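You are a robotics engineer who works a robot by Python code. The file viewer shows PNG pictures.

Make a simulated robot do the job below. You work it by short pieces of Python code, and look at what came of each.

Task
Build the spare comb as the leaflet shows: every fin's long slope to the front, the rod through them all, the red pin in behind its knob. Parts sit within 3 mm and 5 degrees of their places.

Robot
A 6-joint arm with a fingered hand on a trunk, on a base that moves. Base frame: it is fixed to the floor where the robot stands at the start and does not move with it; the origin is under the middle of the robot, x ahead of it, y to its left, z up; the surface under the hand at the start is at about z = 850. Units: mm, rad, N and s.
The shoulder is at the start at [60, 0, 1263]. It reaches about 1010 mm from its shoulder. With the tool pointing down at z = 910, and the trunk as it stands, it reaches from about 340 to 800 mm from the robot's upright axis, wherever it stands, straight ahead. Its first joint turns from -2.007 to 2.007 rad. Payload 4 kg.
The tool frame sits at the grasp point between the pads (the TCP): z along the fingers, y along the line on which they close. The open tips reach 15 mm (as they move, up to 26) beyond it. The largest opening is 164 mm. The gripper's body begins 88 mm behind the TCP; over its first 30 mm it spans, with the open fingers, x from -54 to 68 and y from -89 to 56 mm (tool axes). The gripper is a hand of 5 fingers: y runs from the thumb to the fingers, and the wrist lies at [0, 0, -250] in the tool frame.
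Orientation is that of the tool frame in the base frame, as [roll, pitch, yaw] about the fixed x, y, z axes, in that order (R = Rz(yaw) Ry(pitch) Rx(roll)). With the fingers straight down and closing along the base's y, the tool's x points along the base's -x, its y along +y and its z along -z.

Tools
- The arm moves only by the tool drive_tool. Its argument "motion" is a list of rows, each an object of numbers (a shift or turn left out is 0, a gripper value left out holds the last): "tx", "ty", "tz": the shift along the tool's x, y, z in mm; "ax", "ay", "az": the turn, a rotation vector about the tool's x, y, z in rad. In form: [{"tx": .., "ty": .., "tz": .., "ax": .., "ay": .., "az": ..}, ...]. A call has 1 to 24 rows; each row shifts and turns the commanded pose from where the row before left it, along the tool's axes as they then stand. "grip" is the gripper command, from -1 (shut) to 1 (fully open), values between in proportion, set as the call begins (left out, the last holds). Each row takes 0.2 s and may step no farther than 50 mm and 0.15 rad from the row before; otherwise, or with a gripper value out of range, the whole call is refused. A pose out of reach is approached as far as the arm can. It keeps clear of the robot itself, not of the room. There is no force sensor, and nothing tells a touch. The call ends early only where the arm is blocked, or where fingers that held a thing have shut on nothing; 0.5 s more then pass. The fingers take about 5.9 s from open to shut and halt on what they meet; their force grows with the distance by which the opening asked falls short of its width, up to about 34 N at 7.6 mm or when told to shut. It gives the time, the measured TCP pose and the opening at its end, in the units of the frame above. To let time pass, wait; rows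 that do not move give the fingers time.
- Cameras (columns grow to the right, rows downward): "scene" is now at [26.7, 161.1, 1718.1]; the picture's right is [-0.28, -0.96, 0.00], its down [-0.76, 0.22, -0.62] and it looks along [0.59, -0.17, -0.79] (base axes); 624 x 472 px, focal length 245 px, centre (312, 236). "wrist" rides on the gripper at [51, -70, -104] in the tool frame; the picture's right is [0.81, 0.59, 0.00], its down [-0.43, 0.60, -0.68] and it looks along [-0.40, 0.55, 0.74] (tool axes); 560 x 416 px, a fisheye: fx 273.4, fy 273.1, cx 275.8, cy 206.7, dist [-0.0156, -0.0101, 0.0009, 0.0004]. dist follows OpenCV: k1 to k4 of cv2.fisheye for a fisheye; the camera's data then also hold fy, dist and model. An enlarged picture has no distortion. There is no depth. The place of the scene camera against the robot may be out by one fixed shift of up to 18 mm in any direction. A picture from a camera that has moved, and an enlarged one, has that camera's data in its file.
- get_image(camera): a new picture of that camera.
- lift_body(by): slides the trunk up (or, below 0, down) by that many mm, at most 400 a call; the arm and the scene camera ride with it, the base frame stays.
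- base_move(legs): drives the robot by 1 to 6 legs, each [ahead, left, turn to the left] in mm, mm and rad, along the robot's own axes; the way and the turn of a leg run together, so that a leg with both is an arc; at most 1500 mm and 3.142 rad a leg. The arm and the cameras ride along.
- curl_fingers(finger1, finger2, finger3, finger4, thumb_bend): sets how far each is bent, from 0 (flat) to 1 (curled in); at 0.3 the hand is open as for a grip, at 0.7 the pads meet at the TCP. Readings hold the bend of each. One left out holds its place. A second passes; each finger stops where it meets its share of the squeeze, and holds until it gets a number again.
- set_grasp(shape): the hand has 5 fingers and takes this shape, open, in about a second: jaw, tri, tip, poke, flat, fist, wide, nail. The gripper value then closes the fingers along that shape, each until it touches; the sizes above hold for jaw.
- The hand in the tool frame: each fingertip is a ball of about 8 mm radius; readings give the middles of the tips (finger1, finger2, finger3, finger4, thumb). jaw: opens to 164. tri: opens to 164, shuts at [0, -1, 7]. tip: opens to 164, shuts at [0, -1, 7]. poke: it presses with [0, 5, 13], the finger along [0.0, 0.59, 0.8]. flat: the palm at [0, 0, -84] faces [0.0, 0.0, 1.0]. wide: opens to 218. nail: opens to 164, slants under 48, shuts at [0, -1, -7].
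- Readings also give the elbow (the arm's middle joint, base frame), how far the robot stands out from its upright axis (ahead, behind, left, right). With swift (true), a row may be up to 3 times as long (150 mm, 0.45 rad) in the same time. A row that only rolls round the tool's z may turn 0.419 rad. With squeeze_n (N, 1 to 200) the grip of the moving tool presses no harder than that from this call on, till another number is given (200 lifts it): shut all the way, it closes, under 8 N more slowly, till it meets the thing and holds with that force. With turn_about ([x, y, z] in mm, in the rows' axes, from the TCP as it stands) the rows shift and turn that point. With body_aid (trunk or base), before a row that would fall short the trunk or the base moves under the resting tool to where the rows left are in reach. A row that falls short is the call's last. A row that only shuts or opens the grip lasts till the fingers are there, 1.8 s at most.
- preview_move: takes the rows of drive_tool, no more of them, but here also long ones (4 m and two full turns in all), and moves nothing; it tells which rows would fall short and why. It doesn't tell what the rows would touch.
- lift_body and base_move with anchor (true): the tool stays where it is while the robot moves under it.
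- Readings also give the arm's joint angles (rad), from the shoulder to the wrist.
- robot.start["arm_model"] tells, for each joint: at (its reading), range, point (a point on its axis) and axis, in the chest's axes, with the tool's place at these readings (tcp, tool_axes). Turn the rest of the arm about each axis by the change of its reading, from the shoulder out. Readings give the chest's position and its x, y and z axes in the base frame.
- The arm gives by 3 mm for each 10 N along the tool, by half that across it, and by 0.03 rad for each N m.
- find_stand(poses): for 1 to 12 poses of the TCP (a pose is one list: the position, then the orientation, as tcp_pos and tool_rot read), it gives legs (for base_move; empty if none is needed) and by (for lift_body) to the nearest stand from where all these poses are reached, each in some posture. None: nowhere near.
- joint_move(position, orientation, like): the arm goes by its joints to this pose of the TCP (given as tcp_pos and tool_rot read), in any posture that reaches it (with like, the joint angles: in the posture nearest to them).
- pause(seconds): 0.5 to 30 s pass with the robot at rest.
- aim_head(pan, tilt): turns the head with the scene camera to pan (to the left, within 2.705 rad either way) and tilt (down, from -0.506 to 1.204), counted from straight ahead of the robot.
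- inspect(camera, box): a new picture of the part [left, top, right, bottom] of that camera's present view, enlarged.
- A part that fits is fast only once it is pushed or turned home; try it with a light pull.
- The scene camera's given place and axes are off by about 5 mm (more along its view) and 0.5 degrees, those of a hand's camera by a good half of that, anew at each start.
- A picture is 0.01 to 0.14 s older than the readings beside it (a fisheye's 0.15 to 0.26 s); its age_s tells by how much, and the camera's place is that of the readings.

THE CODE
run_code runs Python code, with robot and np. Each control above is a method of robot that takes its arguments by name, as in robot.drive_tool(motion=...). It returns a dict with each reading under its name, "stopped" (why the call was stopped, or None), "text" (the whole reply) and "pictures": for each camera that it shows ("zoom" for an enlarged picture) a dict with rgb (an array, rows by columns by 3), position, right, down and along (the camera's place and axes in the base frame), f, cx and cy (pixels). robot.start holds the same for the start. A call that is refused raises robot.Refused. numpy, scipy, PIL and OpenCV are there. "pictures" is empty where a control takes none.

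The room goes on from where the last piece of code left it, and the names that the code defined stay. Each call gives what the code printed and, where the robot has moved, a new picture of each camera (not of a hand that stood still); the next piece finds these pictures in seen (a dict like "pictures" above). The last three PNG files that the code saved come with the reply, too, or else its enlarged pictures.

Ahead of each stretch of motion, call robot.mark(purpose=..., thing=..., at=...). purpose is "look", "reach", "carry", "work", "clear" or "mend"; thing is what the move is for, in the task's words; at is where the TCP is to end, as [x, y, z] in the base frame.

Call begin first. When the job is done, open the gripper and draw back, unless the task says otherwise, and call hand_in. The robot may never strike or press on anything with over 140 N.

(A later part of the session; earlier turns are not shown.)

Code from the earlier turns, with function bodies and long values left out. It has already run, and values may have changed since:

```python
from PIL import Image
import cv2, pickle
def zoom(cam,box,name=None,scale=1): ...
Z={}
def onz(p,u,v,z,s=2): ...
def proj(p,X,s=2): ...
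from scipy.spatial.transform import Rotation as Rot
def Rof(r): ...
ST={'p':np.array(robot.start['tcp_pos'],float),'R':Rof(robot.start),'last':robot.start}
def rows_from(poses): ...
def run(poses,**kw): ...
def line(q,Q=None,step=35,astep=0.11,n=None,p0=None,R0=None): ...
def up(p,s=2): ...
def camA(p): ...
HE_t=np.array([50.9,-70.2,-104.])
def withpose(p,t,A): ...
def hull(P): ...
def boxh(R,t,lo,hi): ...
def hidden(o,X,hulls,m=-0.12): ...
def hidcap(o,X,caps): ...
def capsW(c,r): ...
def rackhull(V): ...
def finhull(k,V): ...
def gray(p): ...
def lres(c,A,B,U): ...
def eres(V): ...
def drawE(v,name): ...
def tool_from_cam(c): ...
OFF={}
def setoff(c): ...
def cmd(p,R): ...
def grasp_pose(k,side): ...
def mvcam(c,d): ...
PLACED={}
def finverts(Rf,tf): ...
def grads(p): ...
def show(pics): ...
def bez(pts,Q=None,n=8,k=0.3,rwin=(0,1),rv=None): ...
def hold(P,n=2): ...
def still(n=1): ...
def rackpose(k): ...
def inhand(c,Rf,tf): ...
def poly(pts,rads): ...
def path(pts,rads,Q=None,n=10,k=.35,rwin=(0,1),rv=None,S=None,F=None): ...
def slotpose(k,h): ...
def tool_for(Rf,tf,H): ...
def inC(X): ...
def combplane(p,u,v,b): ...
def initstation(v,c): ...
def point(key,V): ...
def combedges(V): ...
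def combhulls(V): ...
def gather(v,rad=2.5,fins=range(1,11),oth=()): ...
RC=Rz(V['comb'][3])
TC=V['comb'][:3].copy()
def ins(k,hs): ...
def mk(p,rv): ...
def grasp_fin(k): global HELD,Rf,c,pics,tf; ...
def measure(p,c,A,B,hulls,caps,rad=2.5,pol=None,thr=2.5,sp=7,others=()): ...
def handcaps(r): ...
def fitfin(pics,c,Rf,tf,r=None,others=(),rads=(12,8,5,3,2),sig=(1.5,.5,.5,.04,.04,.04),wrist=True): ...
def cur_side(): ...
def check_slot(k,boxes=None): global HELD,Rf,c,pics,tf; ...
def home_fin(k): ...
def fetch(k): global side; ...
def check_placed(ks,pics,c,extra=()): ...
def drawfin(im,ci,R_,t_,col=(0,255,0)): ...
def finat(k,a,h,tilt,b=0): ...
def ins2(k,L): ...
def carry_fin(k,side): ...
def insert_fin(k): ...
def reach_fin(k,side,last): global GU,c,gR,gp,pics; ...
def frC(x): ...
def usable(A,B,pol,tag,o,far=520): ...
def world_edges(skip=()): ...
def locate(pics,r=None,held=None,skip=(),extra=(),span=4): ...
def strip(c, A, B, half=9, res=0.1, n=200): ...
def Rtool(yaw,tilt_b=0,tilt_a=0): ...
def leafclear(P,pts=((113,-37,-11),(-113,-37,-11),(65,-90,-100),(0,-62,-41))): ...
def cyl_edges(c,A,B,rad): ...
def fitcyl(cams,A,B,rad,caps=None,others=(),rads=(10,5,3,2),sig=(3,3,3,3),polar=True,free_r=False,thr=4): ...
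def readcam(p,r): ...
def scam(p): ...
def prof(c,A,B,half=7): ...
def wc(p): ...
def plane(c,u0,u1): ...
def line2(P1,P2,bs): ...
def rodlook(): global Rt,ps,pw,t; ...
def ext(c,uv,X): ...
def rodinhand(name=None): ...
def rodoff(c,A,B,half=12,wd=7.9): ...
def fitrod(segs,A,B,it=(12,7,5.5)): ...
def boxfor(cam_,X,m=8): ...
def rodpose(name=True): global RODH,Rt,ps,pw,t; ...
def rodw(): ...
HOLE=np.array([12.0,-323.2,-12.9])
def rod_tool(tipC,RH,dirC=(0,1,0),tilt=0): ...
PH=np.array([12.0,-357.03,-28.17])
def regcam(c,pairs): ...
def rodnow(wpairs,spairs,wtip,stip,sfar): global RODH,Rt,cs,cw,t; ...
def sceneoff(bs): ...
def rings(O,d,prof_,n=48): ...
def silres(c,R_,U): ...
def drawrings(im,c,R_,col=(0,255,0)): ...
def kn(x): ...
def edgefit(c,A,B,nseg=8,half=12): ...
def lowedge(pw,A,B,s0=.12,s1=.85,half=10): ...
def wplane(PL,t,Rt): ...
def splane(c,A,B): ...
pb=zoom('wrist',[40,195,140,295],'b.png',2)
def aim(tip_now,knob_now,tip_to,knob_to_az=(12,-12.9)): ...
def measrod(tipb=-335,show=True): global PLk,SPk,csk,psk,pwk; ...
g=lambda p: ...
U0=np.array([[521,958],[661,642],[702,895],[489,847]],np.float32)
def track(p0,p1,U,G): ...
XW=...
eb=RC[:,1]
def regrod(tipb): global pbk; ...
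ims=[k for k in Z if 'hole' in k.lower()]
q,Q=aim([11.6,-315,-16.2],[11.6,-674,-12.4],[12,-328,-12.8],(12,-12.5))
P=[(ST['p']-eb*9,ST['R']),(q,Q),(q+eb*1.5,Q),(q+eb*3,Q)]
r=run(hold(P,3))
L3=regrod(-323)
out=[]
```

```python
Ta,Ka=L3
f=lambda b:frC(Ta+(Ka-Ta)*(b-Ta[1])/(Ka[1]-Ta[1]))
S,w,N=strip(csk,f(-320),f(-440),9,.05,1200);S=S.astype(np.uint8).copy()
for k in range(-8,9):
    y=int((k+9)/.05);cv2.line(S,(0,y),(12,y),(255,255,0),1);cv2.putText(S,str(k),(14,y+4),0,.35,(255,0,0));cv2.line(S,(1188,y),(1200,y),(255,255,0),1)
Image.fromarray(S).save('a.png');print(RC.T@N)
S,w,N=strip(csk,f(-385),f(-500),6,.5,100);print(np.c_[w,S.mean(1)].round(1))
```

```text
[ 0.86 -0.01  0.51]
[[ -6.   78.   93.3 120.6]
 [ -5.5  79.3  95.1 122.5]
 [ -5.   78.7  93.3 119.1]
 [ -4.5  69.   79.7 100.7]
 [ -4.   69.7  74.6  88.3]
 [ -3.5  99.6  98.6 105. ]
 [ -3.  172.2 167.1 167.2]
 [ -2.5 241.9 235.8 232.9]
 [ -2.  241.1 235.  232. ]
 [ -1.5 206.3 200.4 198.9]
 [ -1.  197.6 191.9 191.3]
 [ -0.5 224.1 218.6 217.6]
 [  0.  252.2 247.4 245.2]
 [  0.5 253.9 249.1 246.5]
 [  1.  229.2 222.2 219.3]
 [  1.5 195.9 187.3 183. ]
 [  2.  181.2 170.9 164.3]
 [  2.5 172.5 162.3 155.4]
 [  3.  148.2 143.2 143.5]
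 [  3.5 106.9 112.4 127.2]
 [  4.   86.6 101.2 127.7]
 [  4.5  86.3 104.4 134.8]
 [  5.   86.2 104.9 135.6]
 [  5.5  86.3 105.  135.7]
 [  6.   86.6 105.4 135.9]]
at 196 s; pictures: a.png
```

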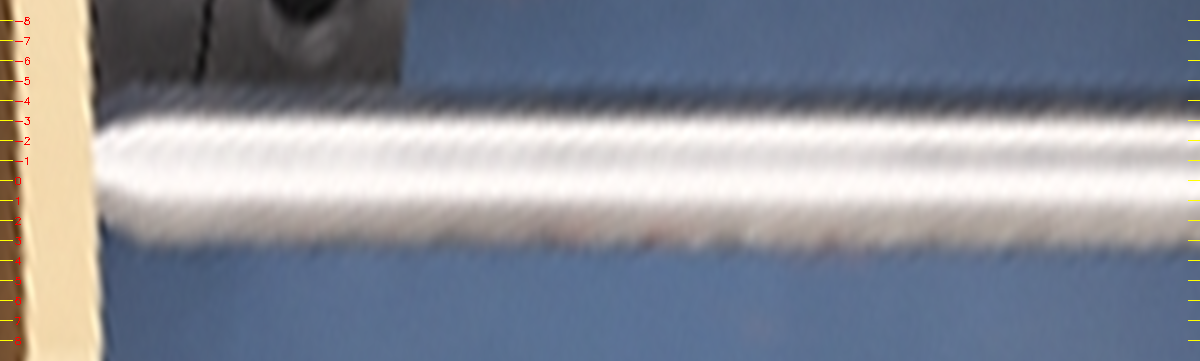

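```python
BI=np.array([-.3,0,-.7])
d=RC@np.array([-2.4,0,-2.3]);q=ST['p']+d;Q=ST['R']
robot.mark(purpose='work',thing='the rod',at=[float(x) for x in q+eb*9])
r=run(hold([(q+eb*.5,Q),(q+eb*1.5,Q)],3))
L1,L2=measrod(-323,show=False);L3=regrod(-323);e=(L3[0]+BI-HOLE)[[0,2]];print('tip error',e)
if np.linalg.norm(e)<1.4:
    r=run(hold([(q+eb*s,Q) for s in (2.5,3.7,5.2,7,9)],2));print(r['fingertips'])
    L1,L2=measrod(-323,show=False);L3=regrod(-323);print('tip error',(L3[0]+BI-HOLE)[[0,2]])
Image.fromarray(up(psk)).save('z.png')
```

```text
t 197.8 tcp [567.0, -493.9, 891.7] err [-0.33 -0.66  0.22] rot err mrad [-0.19 -0.58 -2.13] open 21.4 stopped None
edge [-3.75  4.74] rms 0.05
scene shift [-0. -0.]
reg [ 0.06 -0.01  0.04] [-0.14 -0.45  0.09] res [-0.   -0.02]
scene res [ 0.3 -0.1 -0.  -0.2  0.1 -0.3  0.1  0.2] [7.4, 7.4, 7.4, 7.4, 7.4, 7.4, 7.4, 7.4]
reading [array([  12.87, -323.  ,  -13.95]), array([   9.9 , -682.  ,  -15.12])]
command [array([  13.3 , -323.  ,  -14.68]), array([  10.91, -682.  ,  -16.84])]
reg [0.37 0.42 0.1 ] [ 1.66  1.71 -1.58] res [-0.74  0.12  0.43 -0.47 -2.29  0.68  2.31 -0.18]
registered [array([  13.1 , -323.  ,  -14.34]), array([  10.01, -682.  ,  -15.3 ])] tool [   9.12 -680.53  -12.1 ] rot err [ 0.69  0.22 -4.05]
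tip error [ 0.8  -2.14]
at 198 s; pictures: scene, wrist, z.png
```

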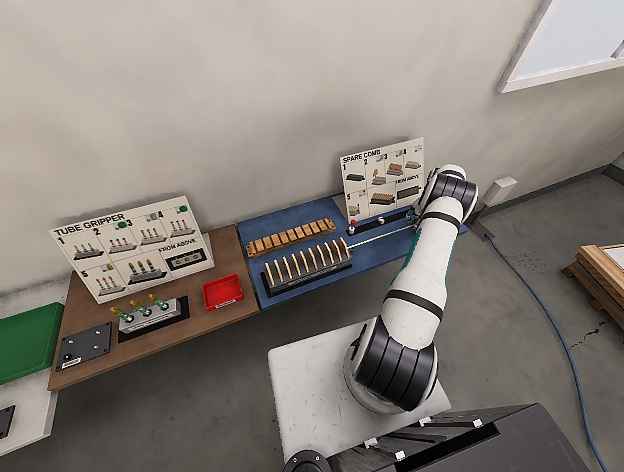

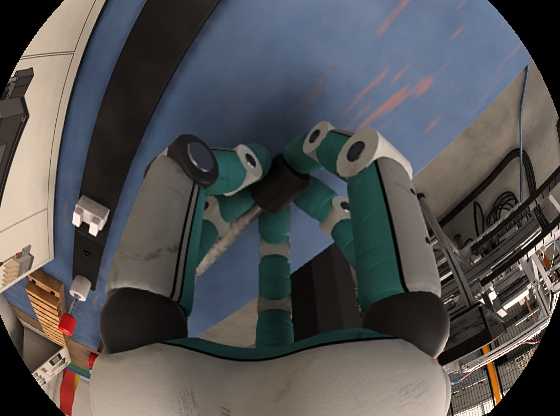

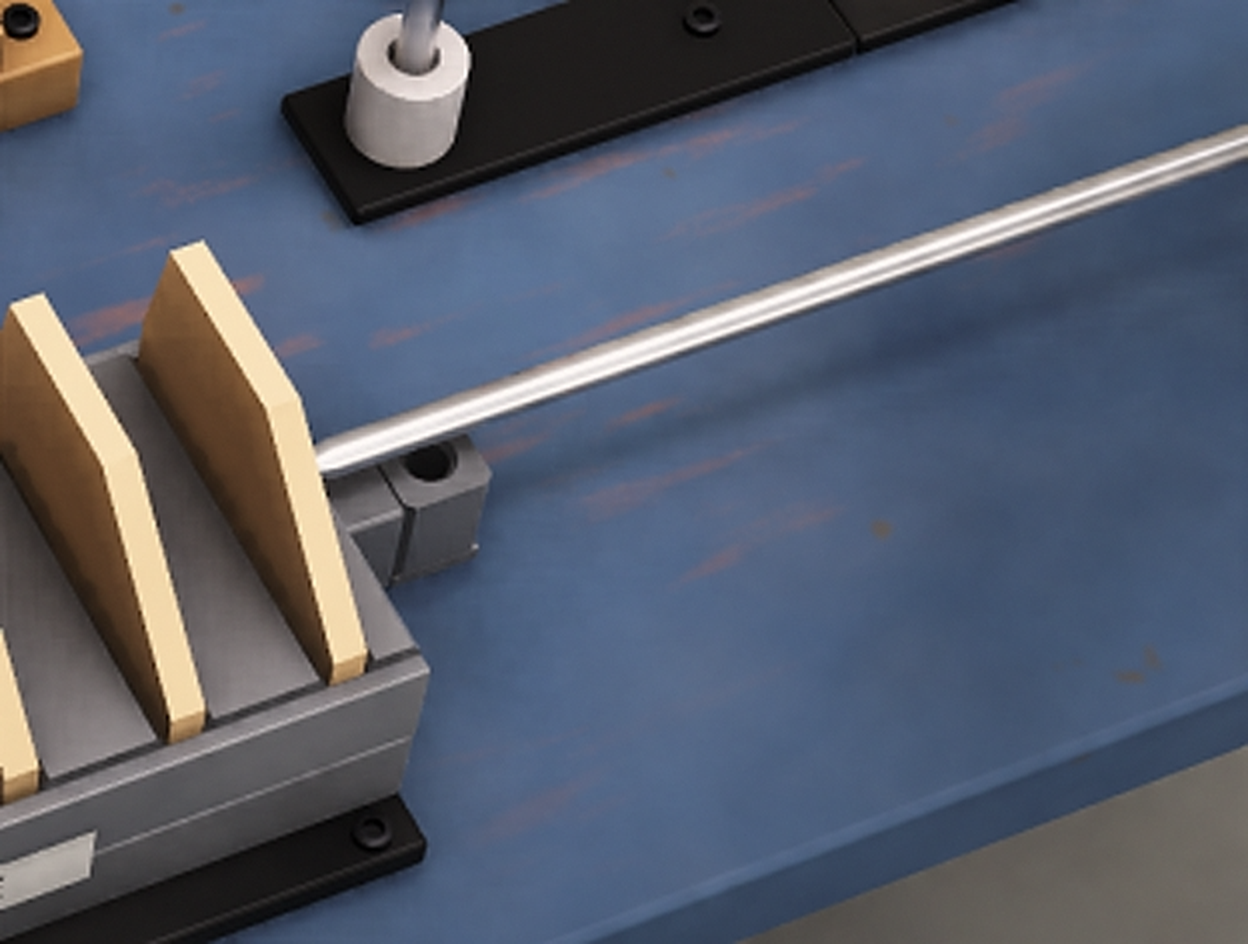

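```python
L1,L2=measrod(-323,show=False);L3=regrod(-323);e=(L3[0]+BI-HOLE)[[0,2]];print('tip error',e)
q=ST['p']+RC@np.array([-e[0]-.2,0,-e[1]+.7]);Q=ST['R']
robot.mark(purpose='work',thing='the rod',at=[float(x) for x in q+eb*8])
r=run(hold([(q+eb*s,Q) for s in (0,1,2.3,4,6,8)],2));print(r['fingertips'])
L1,L2=measrod(-323,show=False);L3=regrod(-323);print('tip error',(L3[0]+BI-HOLE)[[0,2]])
Image.fromarray(up(psk)).save('z.png');Image.fromarray(up(pwk)).save('w.png')
```

```text
edge [-3.84  4.79] rms 0.05
scene shift [-0.  0.]
reg [ 0.06 -0.01  0.04] [-0.14 -0.45  0.09] res [-0.   -0.02]
scene res [ 0.1 -0.1  0.  -0.2  0.2 -0.3  0.1  0.1] [7.4, 7.4, 7.4, 7.4, 7.4, 7.4, 7.4, 7.4]
reading [array([  13.05, -323.  ,  -14.18]), array([   9.84, -682.  ,  -15.09])]
command [array([  13.47, -323.  ,  -14.91]), array([  10.85, -682.  ,  -16.81])]
reg [0.37 0.47 0.12] [ 1.52  1.9  -1.73] res [-0.93  0.22  0.49 -0.4  -2.37  0.63  2.51 -0.32]
registered [array([  13.31, -323.  ,  -14.62]), array([   9.94, -682.  ,  -15.25])] tool [   9.1  -680.49  -12.07] rot err [ 0.57  0.43 -4.2 ]
tip error [ 1.01 -2.42]
t 199.9 tcp [566.1, -486.0, 894.9] err [ 0.85 -0.58  0.3 ] rot err mrad [-0.19 -0.58 -2.13] open 21.4 stopped None
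[[20.9, -7.1, 5.7], [11.4, 12.6, 4.9], [-11.4, 13.8, 4.4], [-17.3, -5.9, 6.2], [0.1, -16.3, 6.1]]
edge [-3.63  4.78] rms 0.049
scene shift [ 0. -0.]
reg [0.06 0.   0.04] [-0.07 -0.45  0.13] res [-0.01 -0.02]
scene res [ 0.2  0.  -0.2 -0.1 -0.  -0.2  0.1  0.2] [7.4, 7.4, 7.4, 7.4, 7.4, 7.4, 7.4, 7.4]
reading [array([  11.35, -323.  ,  -11.66]), array([   9.15, -682.  ,  -12.61])]
command [array([  11.42, -323.  ,  -11.78]), array([   9.72, -682.  ,  -13.6 ])]
reg [ 0.4   0.14 -0.01] [ 1.37  1.9  -1.95] res [-1.1   0.95  0.68 -0.74 -2.55  0.22  2.71 -0.39]
registered [array([  11.7 , -323.  ,  -12.26]), array([   9.28, -682.  ,  -12.83])] tool [   8.49 -672.1    -9.56] rot err [ 0.67  0.96 -4.16]
tip error [-0.6  -0.06]
at 200 s; pictures: scene, wrist, z.png, w.png
```

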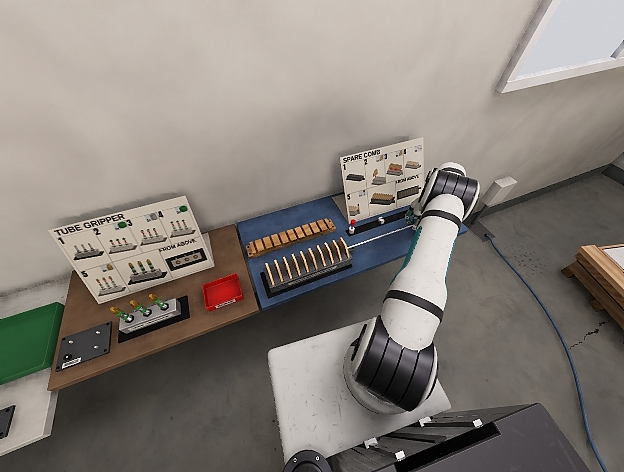

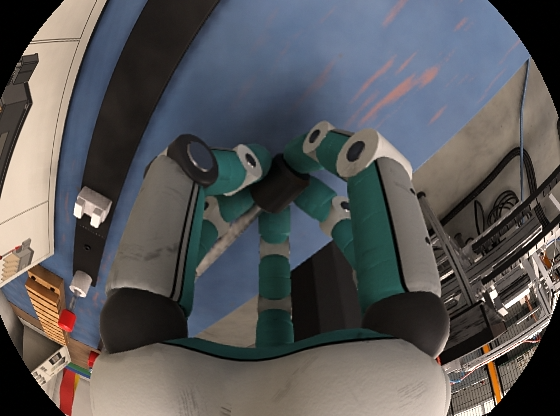

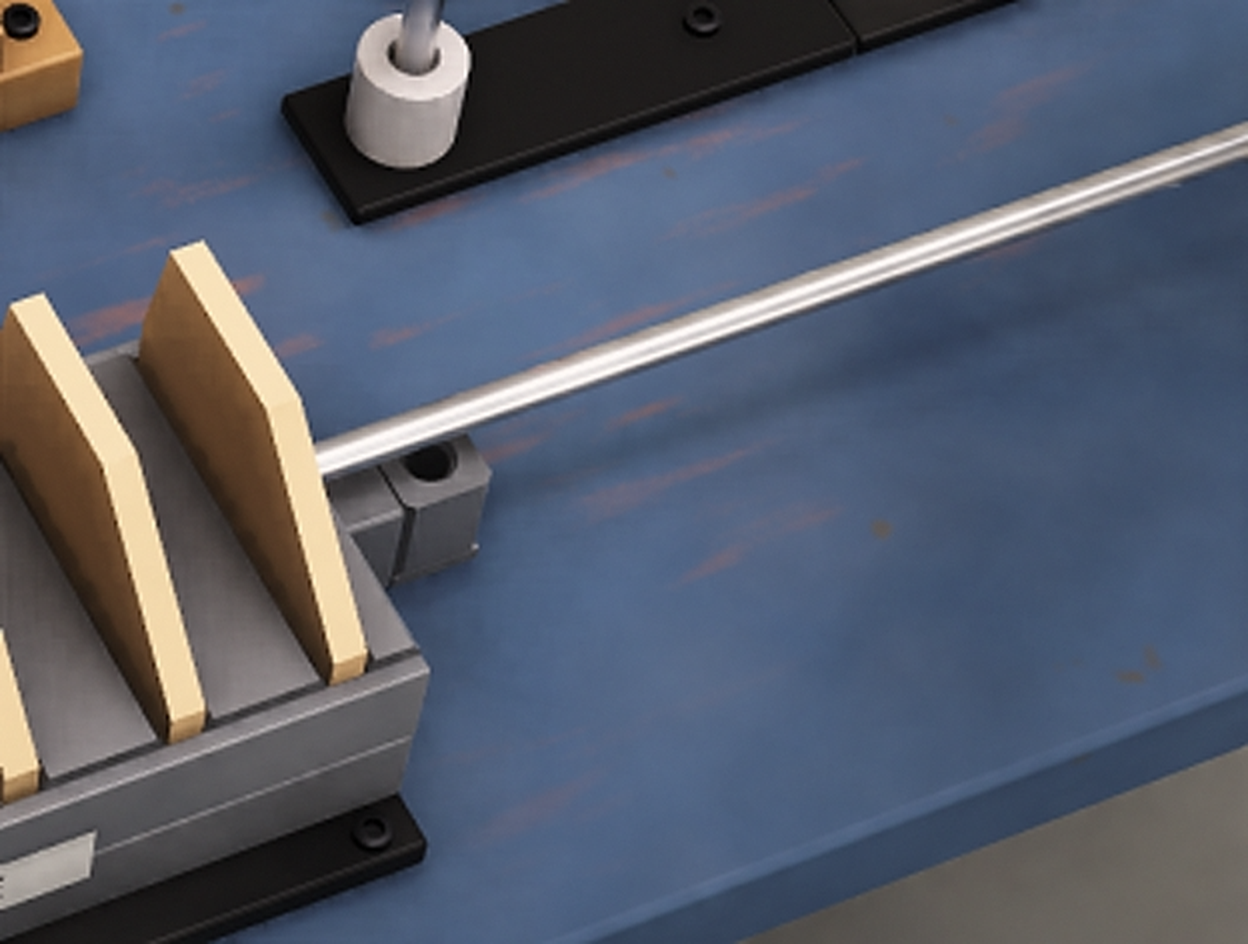

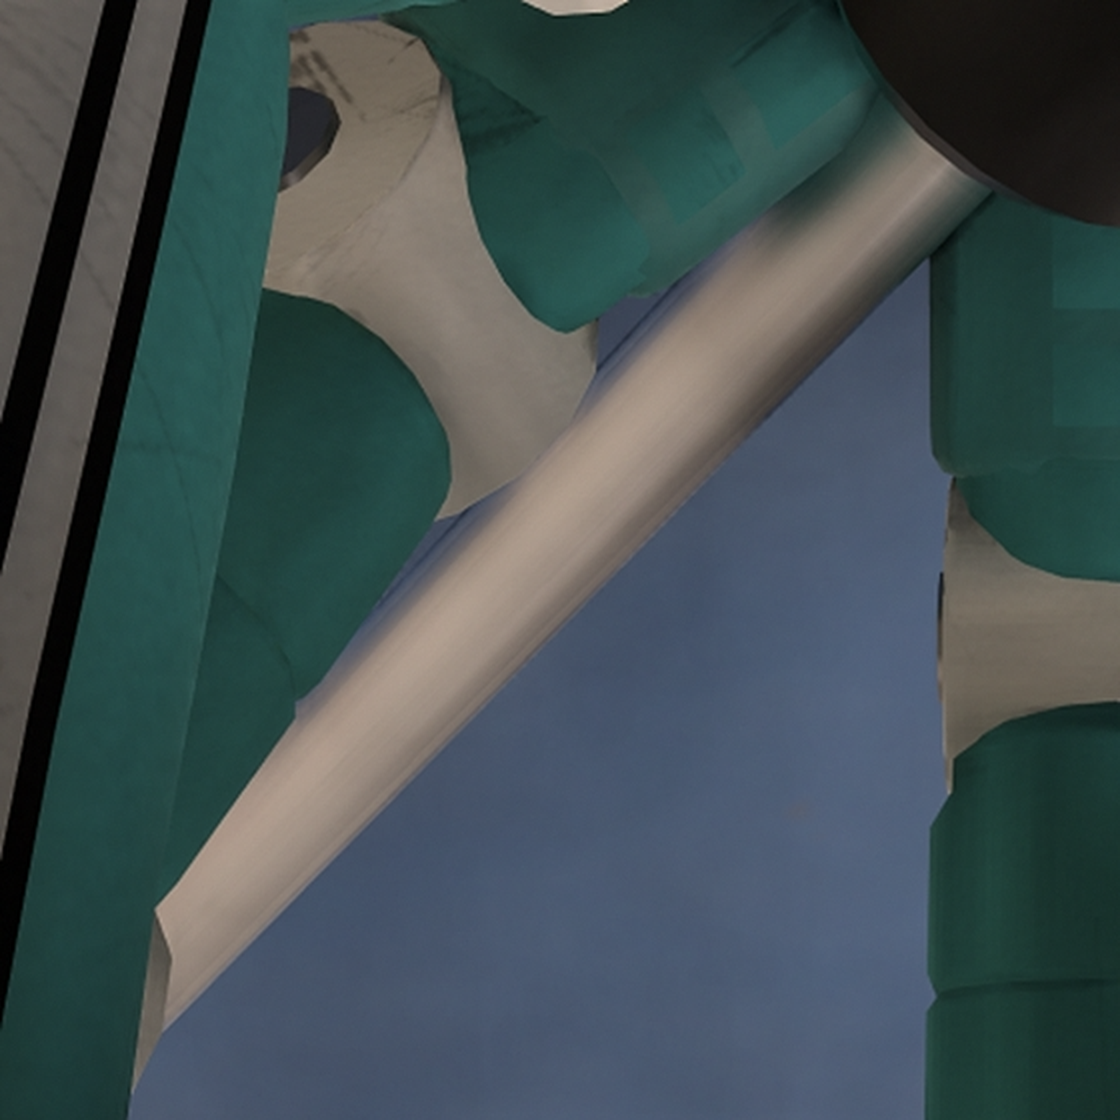

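```python
def free(r):
    e=RC.T@(np.array(r['tcp_pos'])-ST['p']);re=Rot.from_matrix(RC.T@Rof(r)@ST['R'].T@RC).as_rotvec()*1000
    print('err',e,'rot',re,r['fingertips'],r['joint angles']);return e[1]>-3 and r['fingertips'][0][0]<23 and not r['stopped']
q,Q=aim([11.5,-317.5,-13.0],[9.1,-676.5,-13.4],[12,-313,-13.0],(12,-13.0))
P=[(q,Q)]+[(q+eb*s,Q) for s in (3,7,12,18)]
robot.mark(purpose='work',thing='the rod',at=[float(x) for x in q+eb*88])
r=run(P)
if free(r):
    r=run(hold(line(q+eb*88,Q,n=8),2));free(r)
L1,L2=measrod(-323,show=False)
Image.fromarray(up(psk)).save('z.png');Image.fromarray(up(pwk)).save('w.png')
```

```text
t 201.4 tcp [565.6, -463.0, 896.3] err [-0.04 -0.26  1.3 ] rot err mrad [-2.39 -1.88 -0.77] open 21.3 stopped None
err [-0.07 -0.25  1.3 ] rot [-2.58 -1.6  -0.77] [[20.4, -6.1, 6.3], [11.4, 12.6, 4.9], [-11.4, 13.8, 4.4], [-17.3, -5.9, 6.2], [0.1, -16.3, 6.1]] [0.737, 1.157, 0.0, 1.087, -0.017, 0.878, 2.597]
t 203.9 tcp [558.6, -393.9, 896.8] err [ 0.64 -0.73  1.8 ] rot err mrad [-2.02  0.09 -2.81] open 21.7 stopped None
err [ 0.56 -0.8   1.8 ] rot [-2.    0.31 -2.81] [[20.4, -6.1, 6.3], [11.4, 12.6, 4.9], [-11.4, 13.8, 4.4], [-17.3, -5.9, 6.2], [0.1, -16.3, 6.1]] [0.665, 1.021, 0.0, 1.356, -0.021, 0.745, 2.676]
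edge [-3.78  4.68] rms 0.061
scene shift [ 0.4 -0.1]
reg [ 0.05 -0.04  0.05] [-0.32 -0.44 -0.02] res [ 0.01 -0.03]
scene res [ 0.6  0.3 -0.2 -0.5 -0.8 -0.8  0.6  0.7] [7.4, 7.4, 7.4, 7.4, 7.4, 7.4, 7.9, 8.0]
reading [array([  11.72, -323.  ,  -11.28]), array([  11.43, -682.  ,  -10.91])]
command [array([  12.47, -323.  ,  -12.57]), array([  12.84, -682.  ,  -13.35])]
at 204 s; pictures: scene, wrist, z.png, w.png
```

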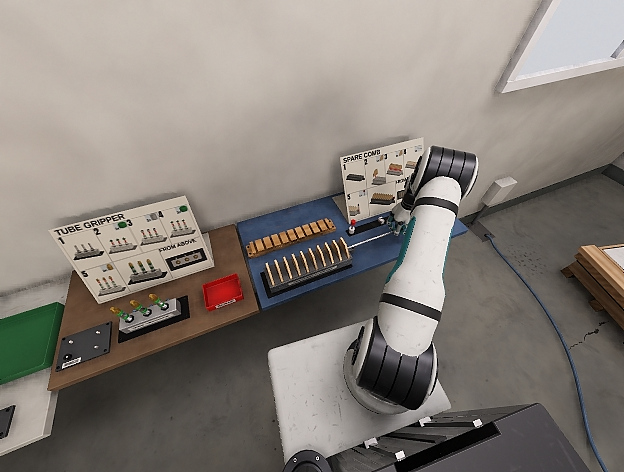

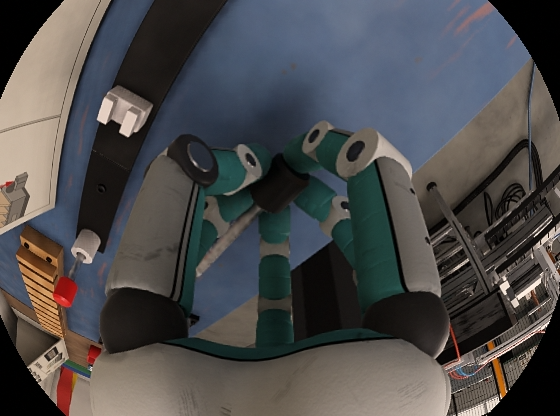

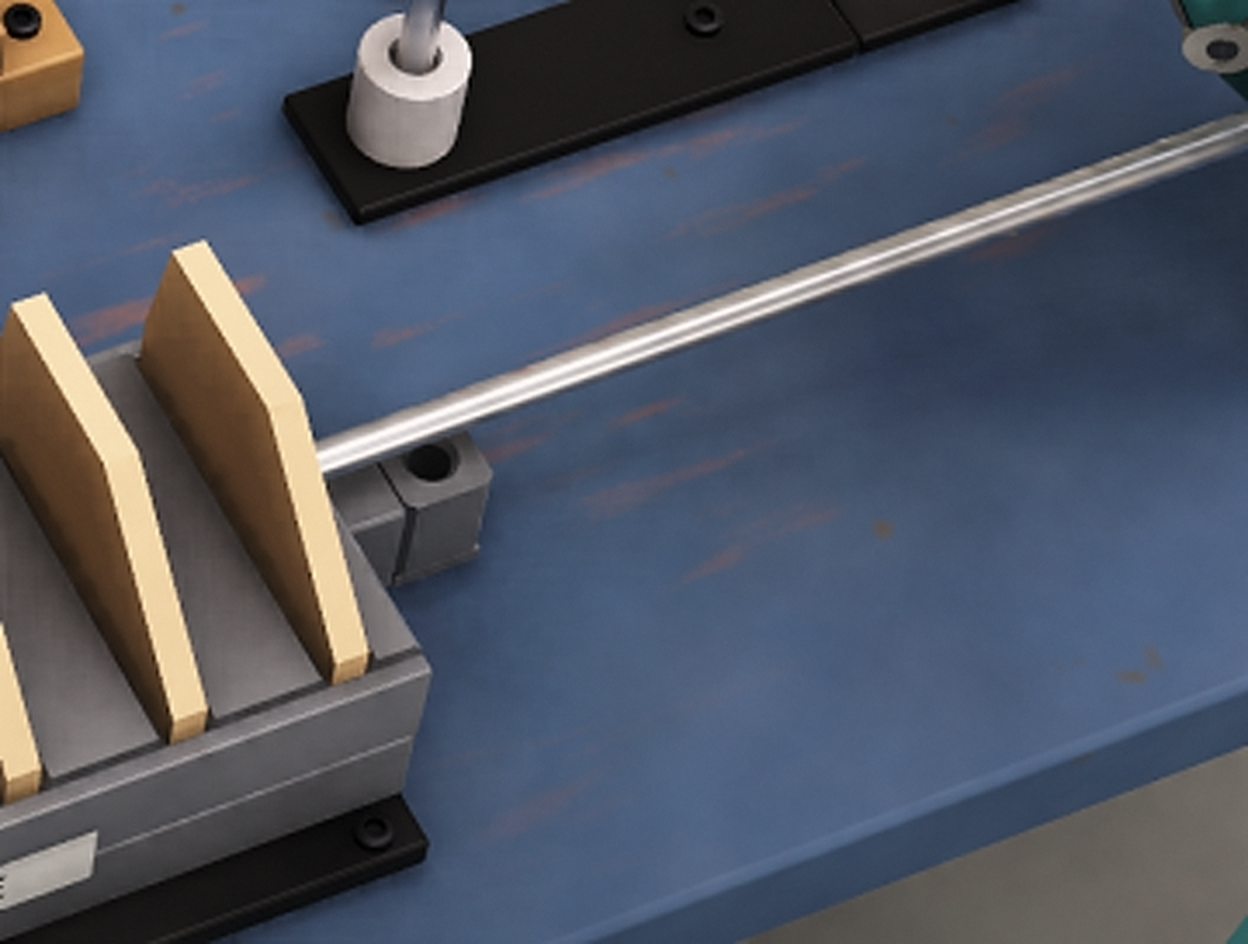

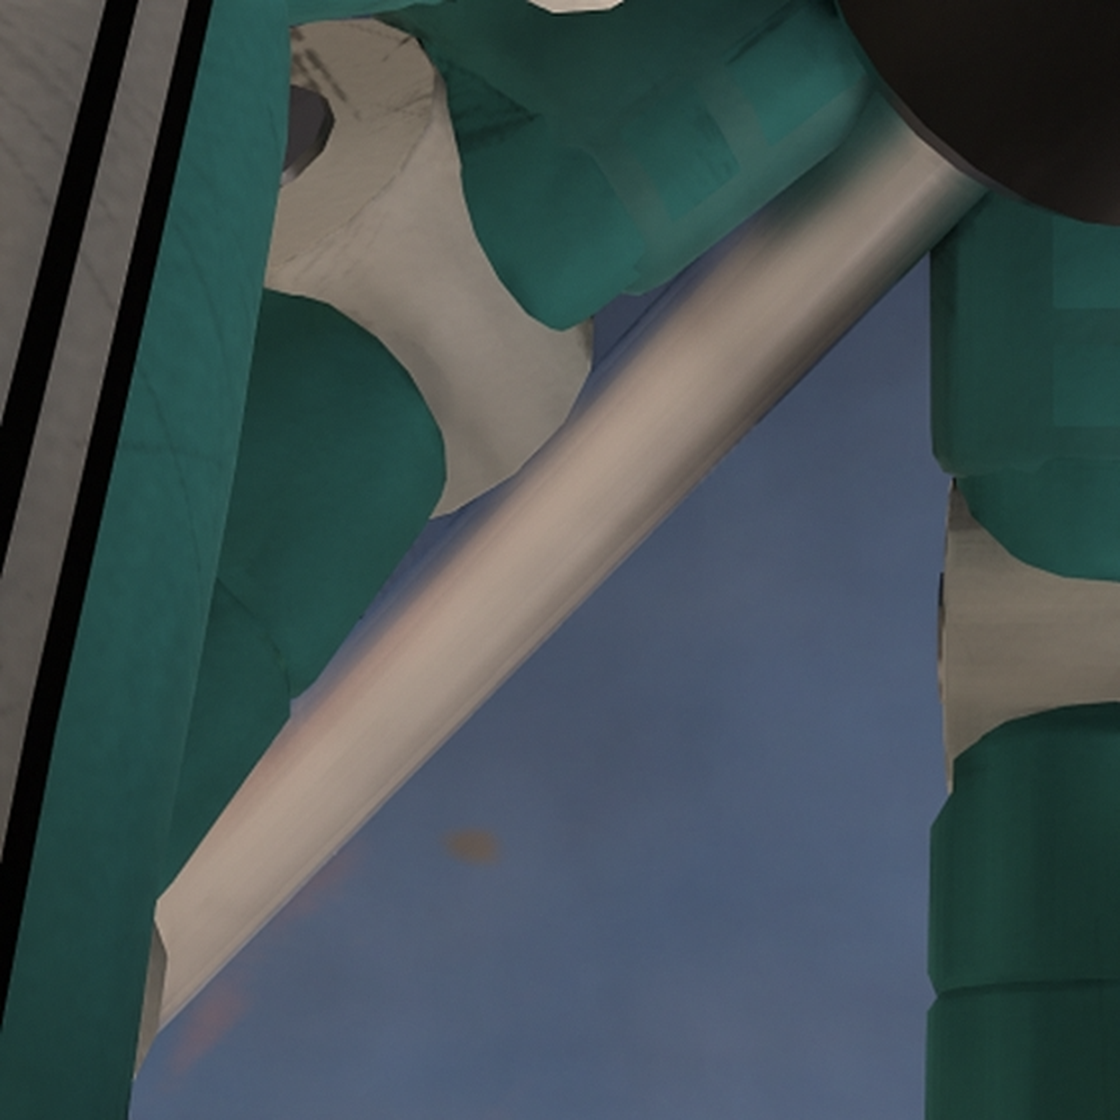

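```python
print({k:np.round(inC(v),1).tolist() for k,v in finverts(*PLACED[max(PLACED)]).items()})
print('tcp',inC(ST['p']+OFF['p']),'axes',RC.T@ST['R'])
for yaw in (72,108,144,180): print(yaw,RC.T@Rtool(yaw)@HE_t, RC.T@Rtool(yaw,0,12)[:,2])
Z['pin11']=zoom('wrist',[35,225,125,315],'p.png',2);Z['pin11']['c']=readcam(Z['pin11'],ST['last'])
```

```text
{('B0', 'L'): [-40.8, -303.5, -25.5], ('B0', 'R'): [-40.8, -310.6, -25.5], ('S0', 'L'): [-41.1, -303.5, 3.8], ('S0', 'R'): [-41.1, -310.6, 3.8], ('T0', 'L'): [-5.1, -303.5, 39.7], ('T0', 'R'): [-5.1, -310.6, 39.7], ('T1', 'L'): [34.9, -303.5, 39.7], ('T1', 'R'): [34.9, -310.6, 39.7], ('S1', 'L'): [41.1, -303.5, 9.1], ('S1', 'R'): [41.1, -310.6, 9.1], ('B1', 'L'): [40.8, -303.5, -25.5], ('B1', 'R'): [40.8, -310.6, -25.5]}
tcp [  12.63 -580.58   -8.27] axes [[-0.29 -0.96  0.  ]
 [-0.96  0.29 -0.02]
 [ 0.02 -0.01 -1.  ]]
72 [ 51.04 -70.1  104.  ] [ 0.    0.21 -0.98]
108 [ 82.49 -26.72 104.  ] [ 0.    0.21 -0.98]
144 [ 82.44  26.87 104.  ] [ 0.    0.21 -0.98]
180 [ 50.9  70.2 104. ] [ 0.    0.21 -0.98]
at 204 s; pictures: p.png
```

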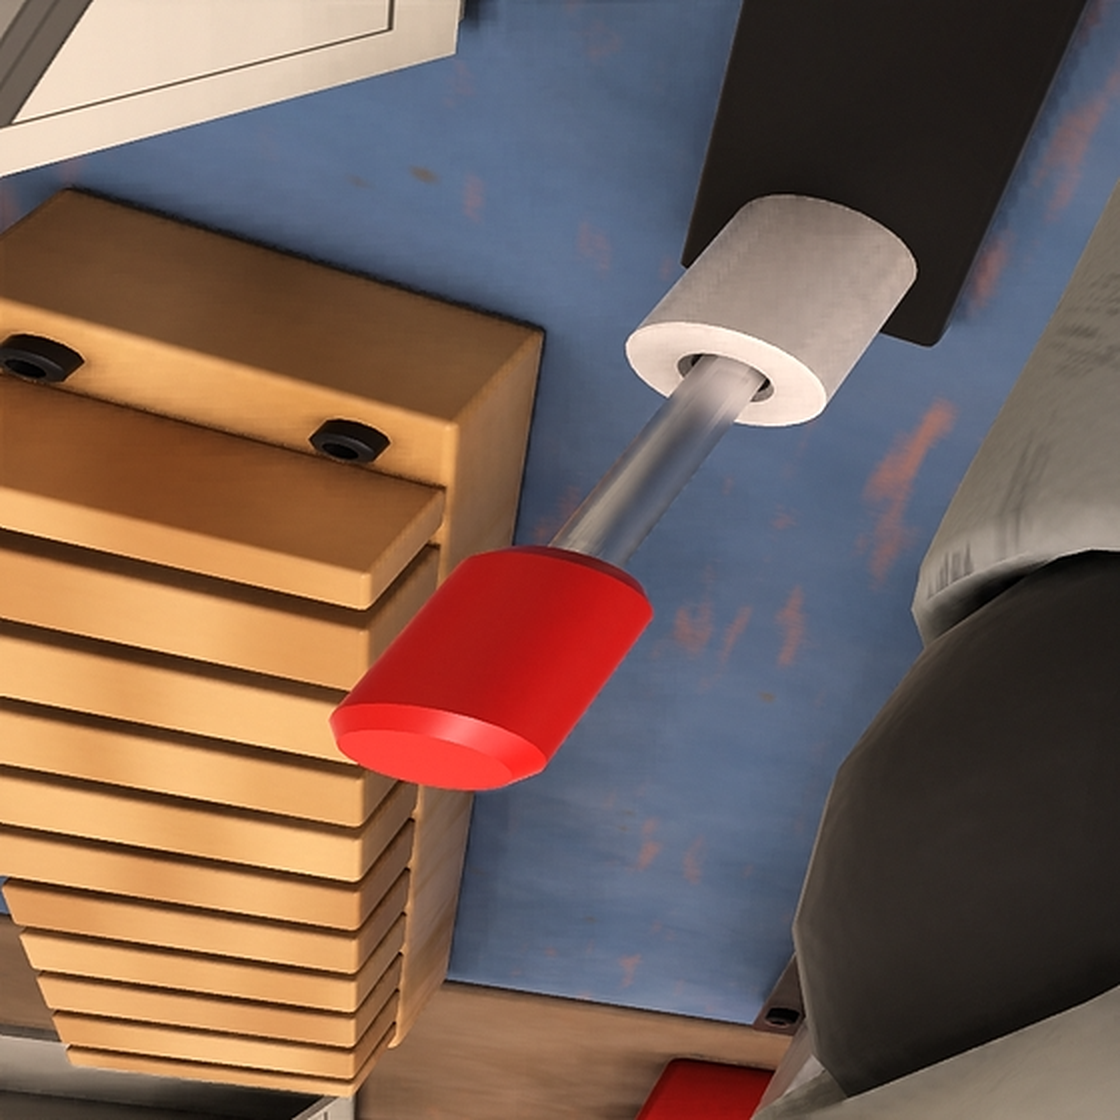

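```python
def along(bT,roll):
    pt=ST['p']+OFF['p'];b0=inC(pt)[1];O=frC([12,b0,-12.9]);Rr=Rot.from_rotvec(eb*np.radians(roll)).as_matrix()
    return O+eb*(bT-b0)+Rr@(pt-O)-OFF['p']+RC@np.array([-.2,0,-.1]),Rr@ST['R']
qe,Qe=along(-392,-6)
print(robot.preview_move(motion=rows_from(line(qe,Qe,n=12)))['text'])
robot.mark(purpose='work',thing='the rod',at=[float(x) for x in qe])
r=run(line(*along(-480,-3),n=8))
if free(r):
    r=run(hold(line(*along(-392,-3),n=8),2));free(r)
ps=zoom('scene',[315,215,395,275],'z.png',2)
pw=zoom('wrist',[170,130,400,350],'w.png',2)
```

```text
every row is in reach
fingertips at the last pose, as now bent (base frame): [[541.0, -228.0, 890.0], [523.0, -215.0, 889.0], [526.0, -193.0, 890.0], [546.0, -191.0, 891.0], [553.0, -210.0, 892.0]]
t 206.7 tcp [546.2, -293.9, 897.2] err [-0.29 -0.65  2.27] rot err mrad [-0.15  4.99 -3.31] open 21.7 stopped None
err [-0.36 -0.62  2.27] rot [ 0.39  4.97 -3.31] [[20.4, -6.1, 6.3], [11.4, 12.6, 4.9], [-11.4, 13.8, 4.4], [-17.3, -5.9, 6.2], [0.1, -16.3, 6.1]] [0.552, 0.873, 0.0, 1.672, 0.03, 0.546, 2.751]
t 209.2 tcp [537.1, -206.4, 895.0] err [ 0.7  -0.58  0.17] rot err mrad [ 3.56  3.43 -4.47] open 21.7 stopped None
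err [ 0.64 -0.65  0.17] rot [ 3.92  3.02 -4.47] [[20.4, -6.1, 6.3], [11.4, 12.6, 4.9], [-11.4, 13.8, 4.4], [-16.7, -7.6, 6.1], [0.1, -16.3, 6.1]] [0.428, 0.777, 0.0, 1.89, 0.103, 0.379, 2.805]
at 209 s; pictures: scene, wrist, z.png, w.png
```

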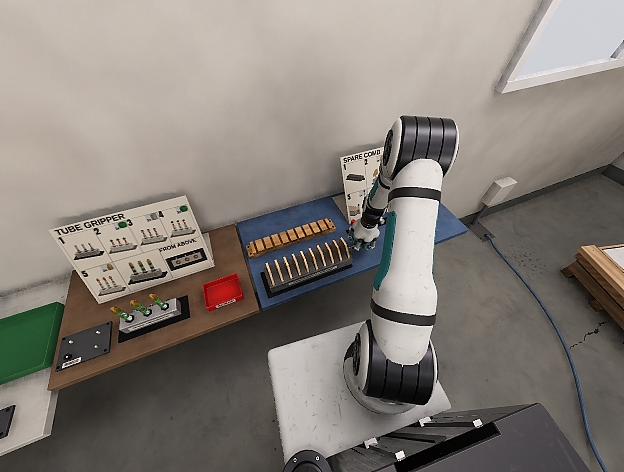

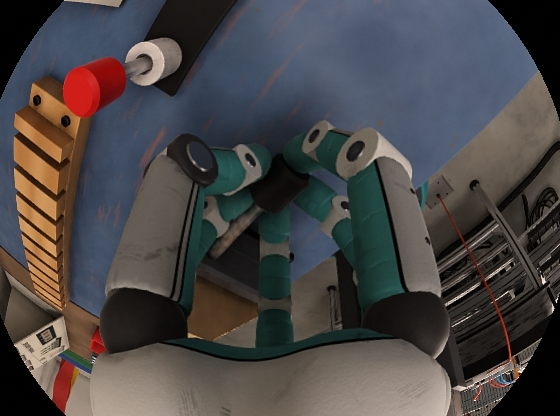

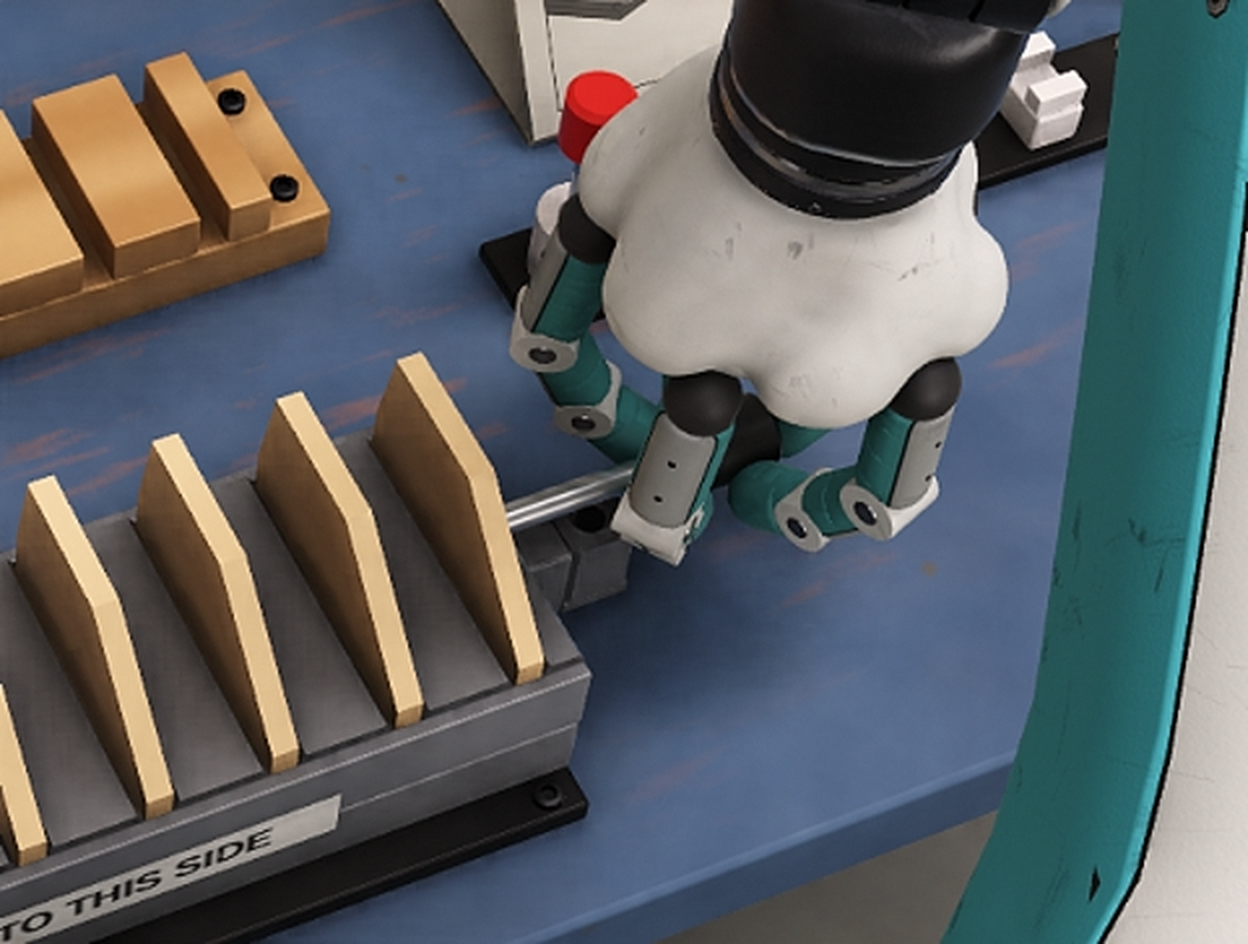

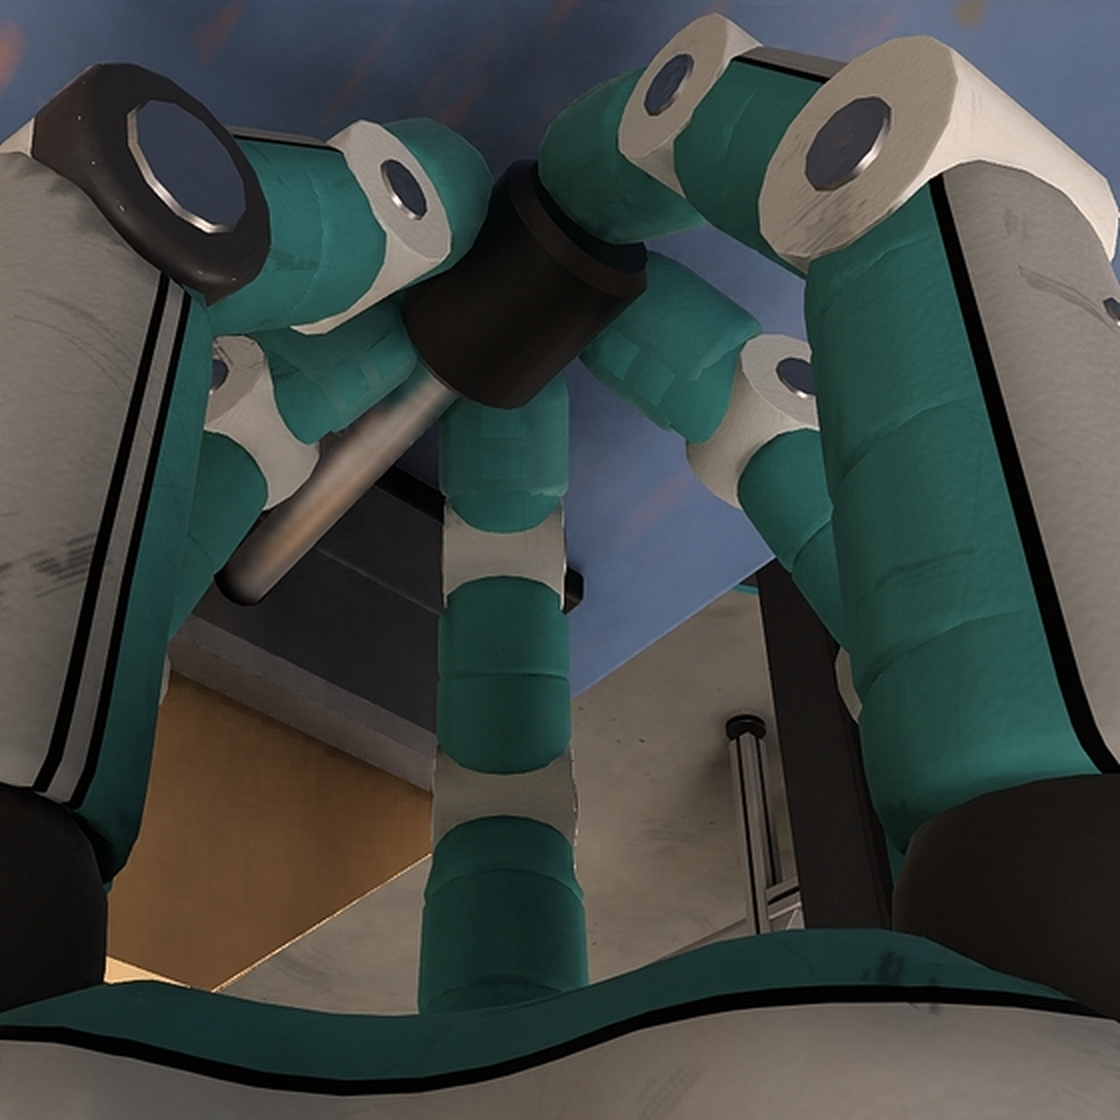

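```python
r=ST['last']
Z['pin12']=zoom('wrist',[55,10,195,150],'p.png',2)
c=readcam(pw,r)
try:
    c=locate([pw]);Image.fromarray(pw['im']).save('w.png')
except Exception as e: print(e)
Z['pin12']['c']=withpose(Z['pin12'],c['position'],camA(c)@camA(pw).T@camA(Z['pin12']))
t,Rt=tool_from_cam(c);print(inC(t),t-ST['p'])
print(proj(Z['pin12']['c'],frC(XW[0])),proj(Z['pin11']['c'],frC(XW[0])))
```

```text
locate: d [ 1.28 -1.89  1.23] [ 0.35  1.07 -5.67] sd [0.75 0.47 0.58] n 38 good 0.97
[  11.47 -393.28   -8.07] [ 2.55 -2.14  1.64]
[862.86 714.89] [723.08 371.72]
at 209 s; pictures: p.png, w.png
```

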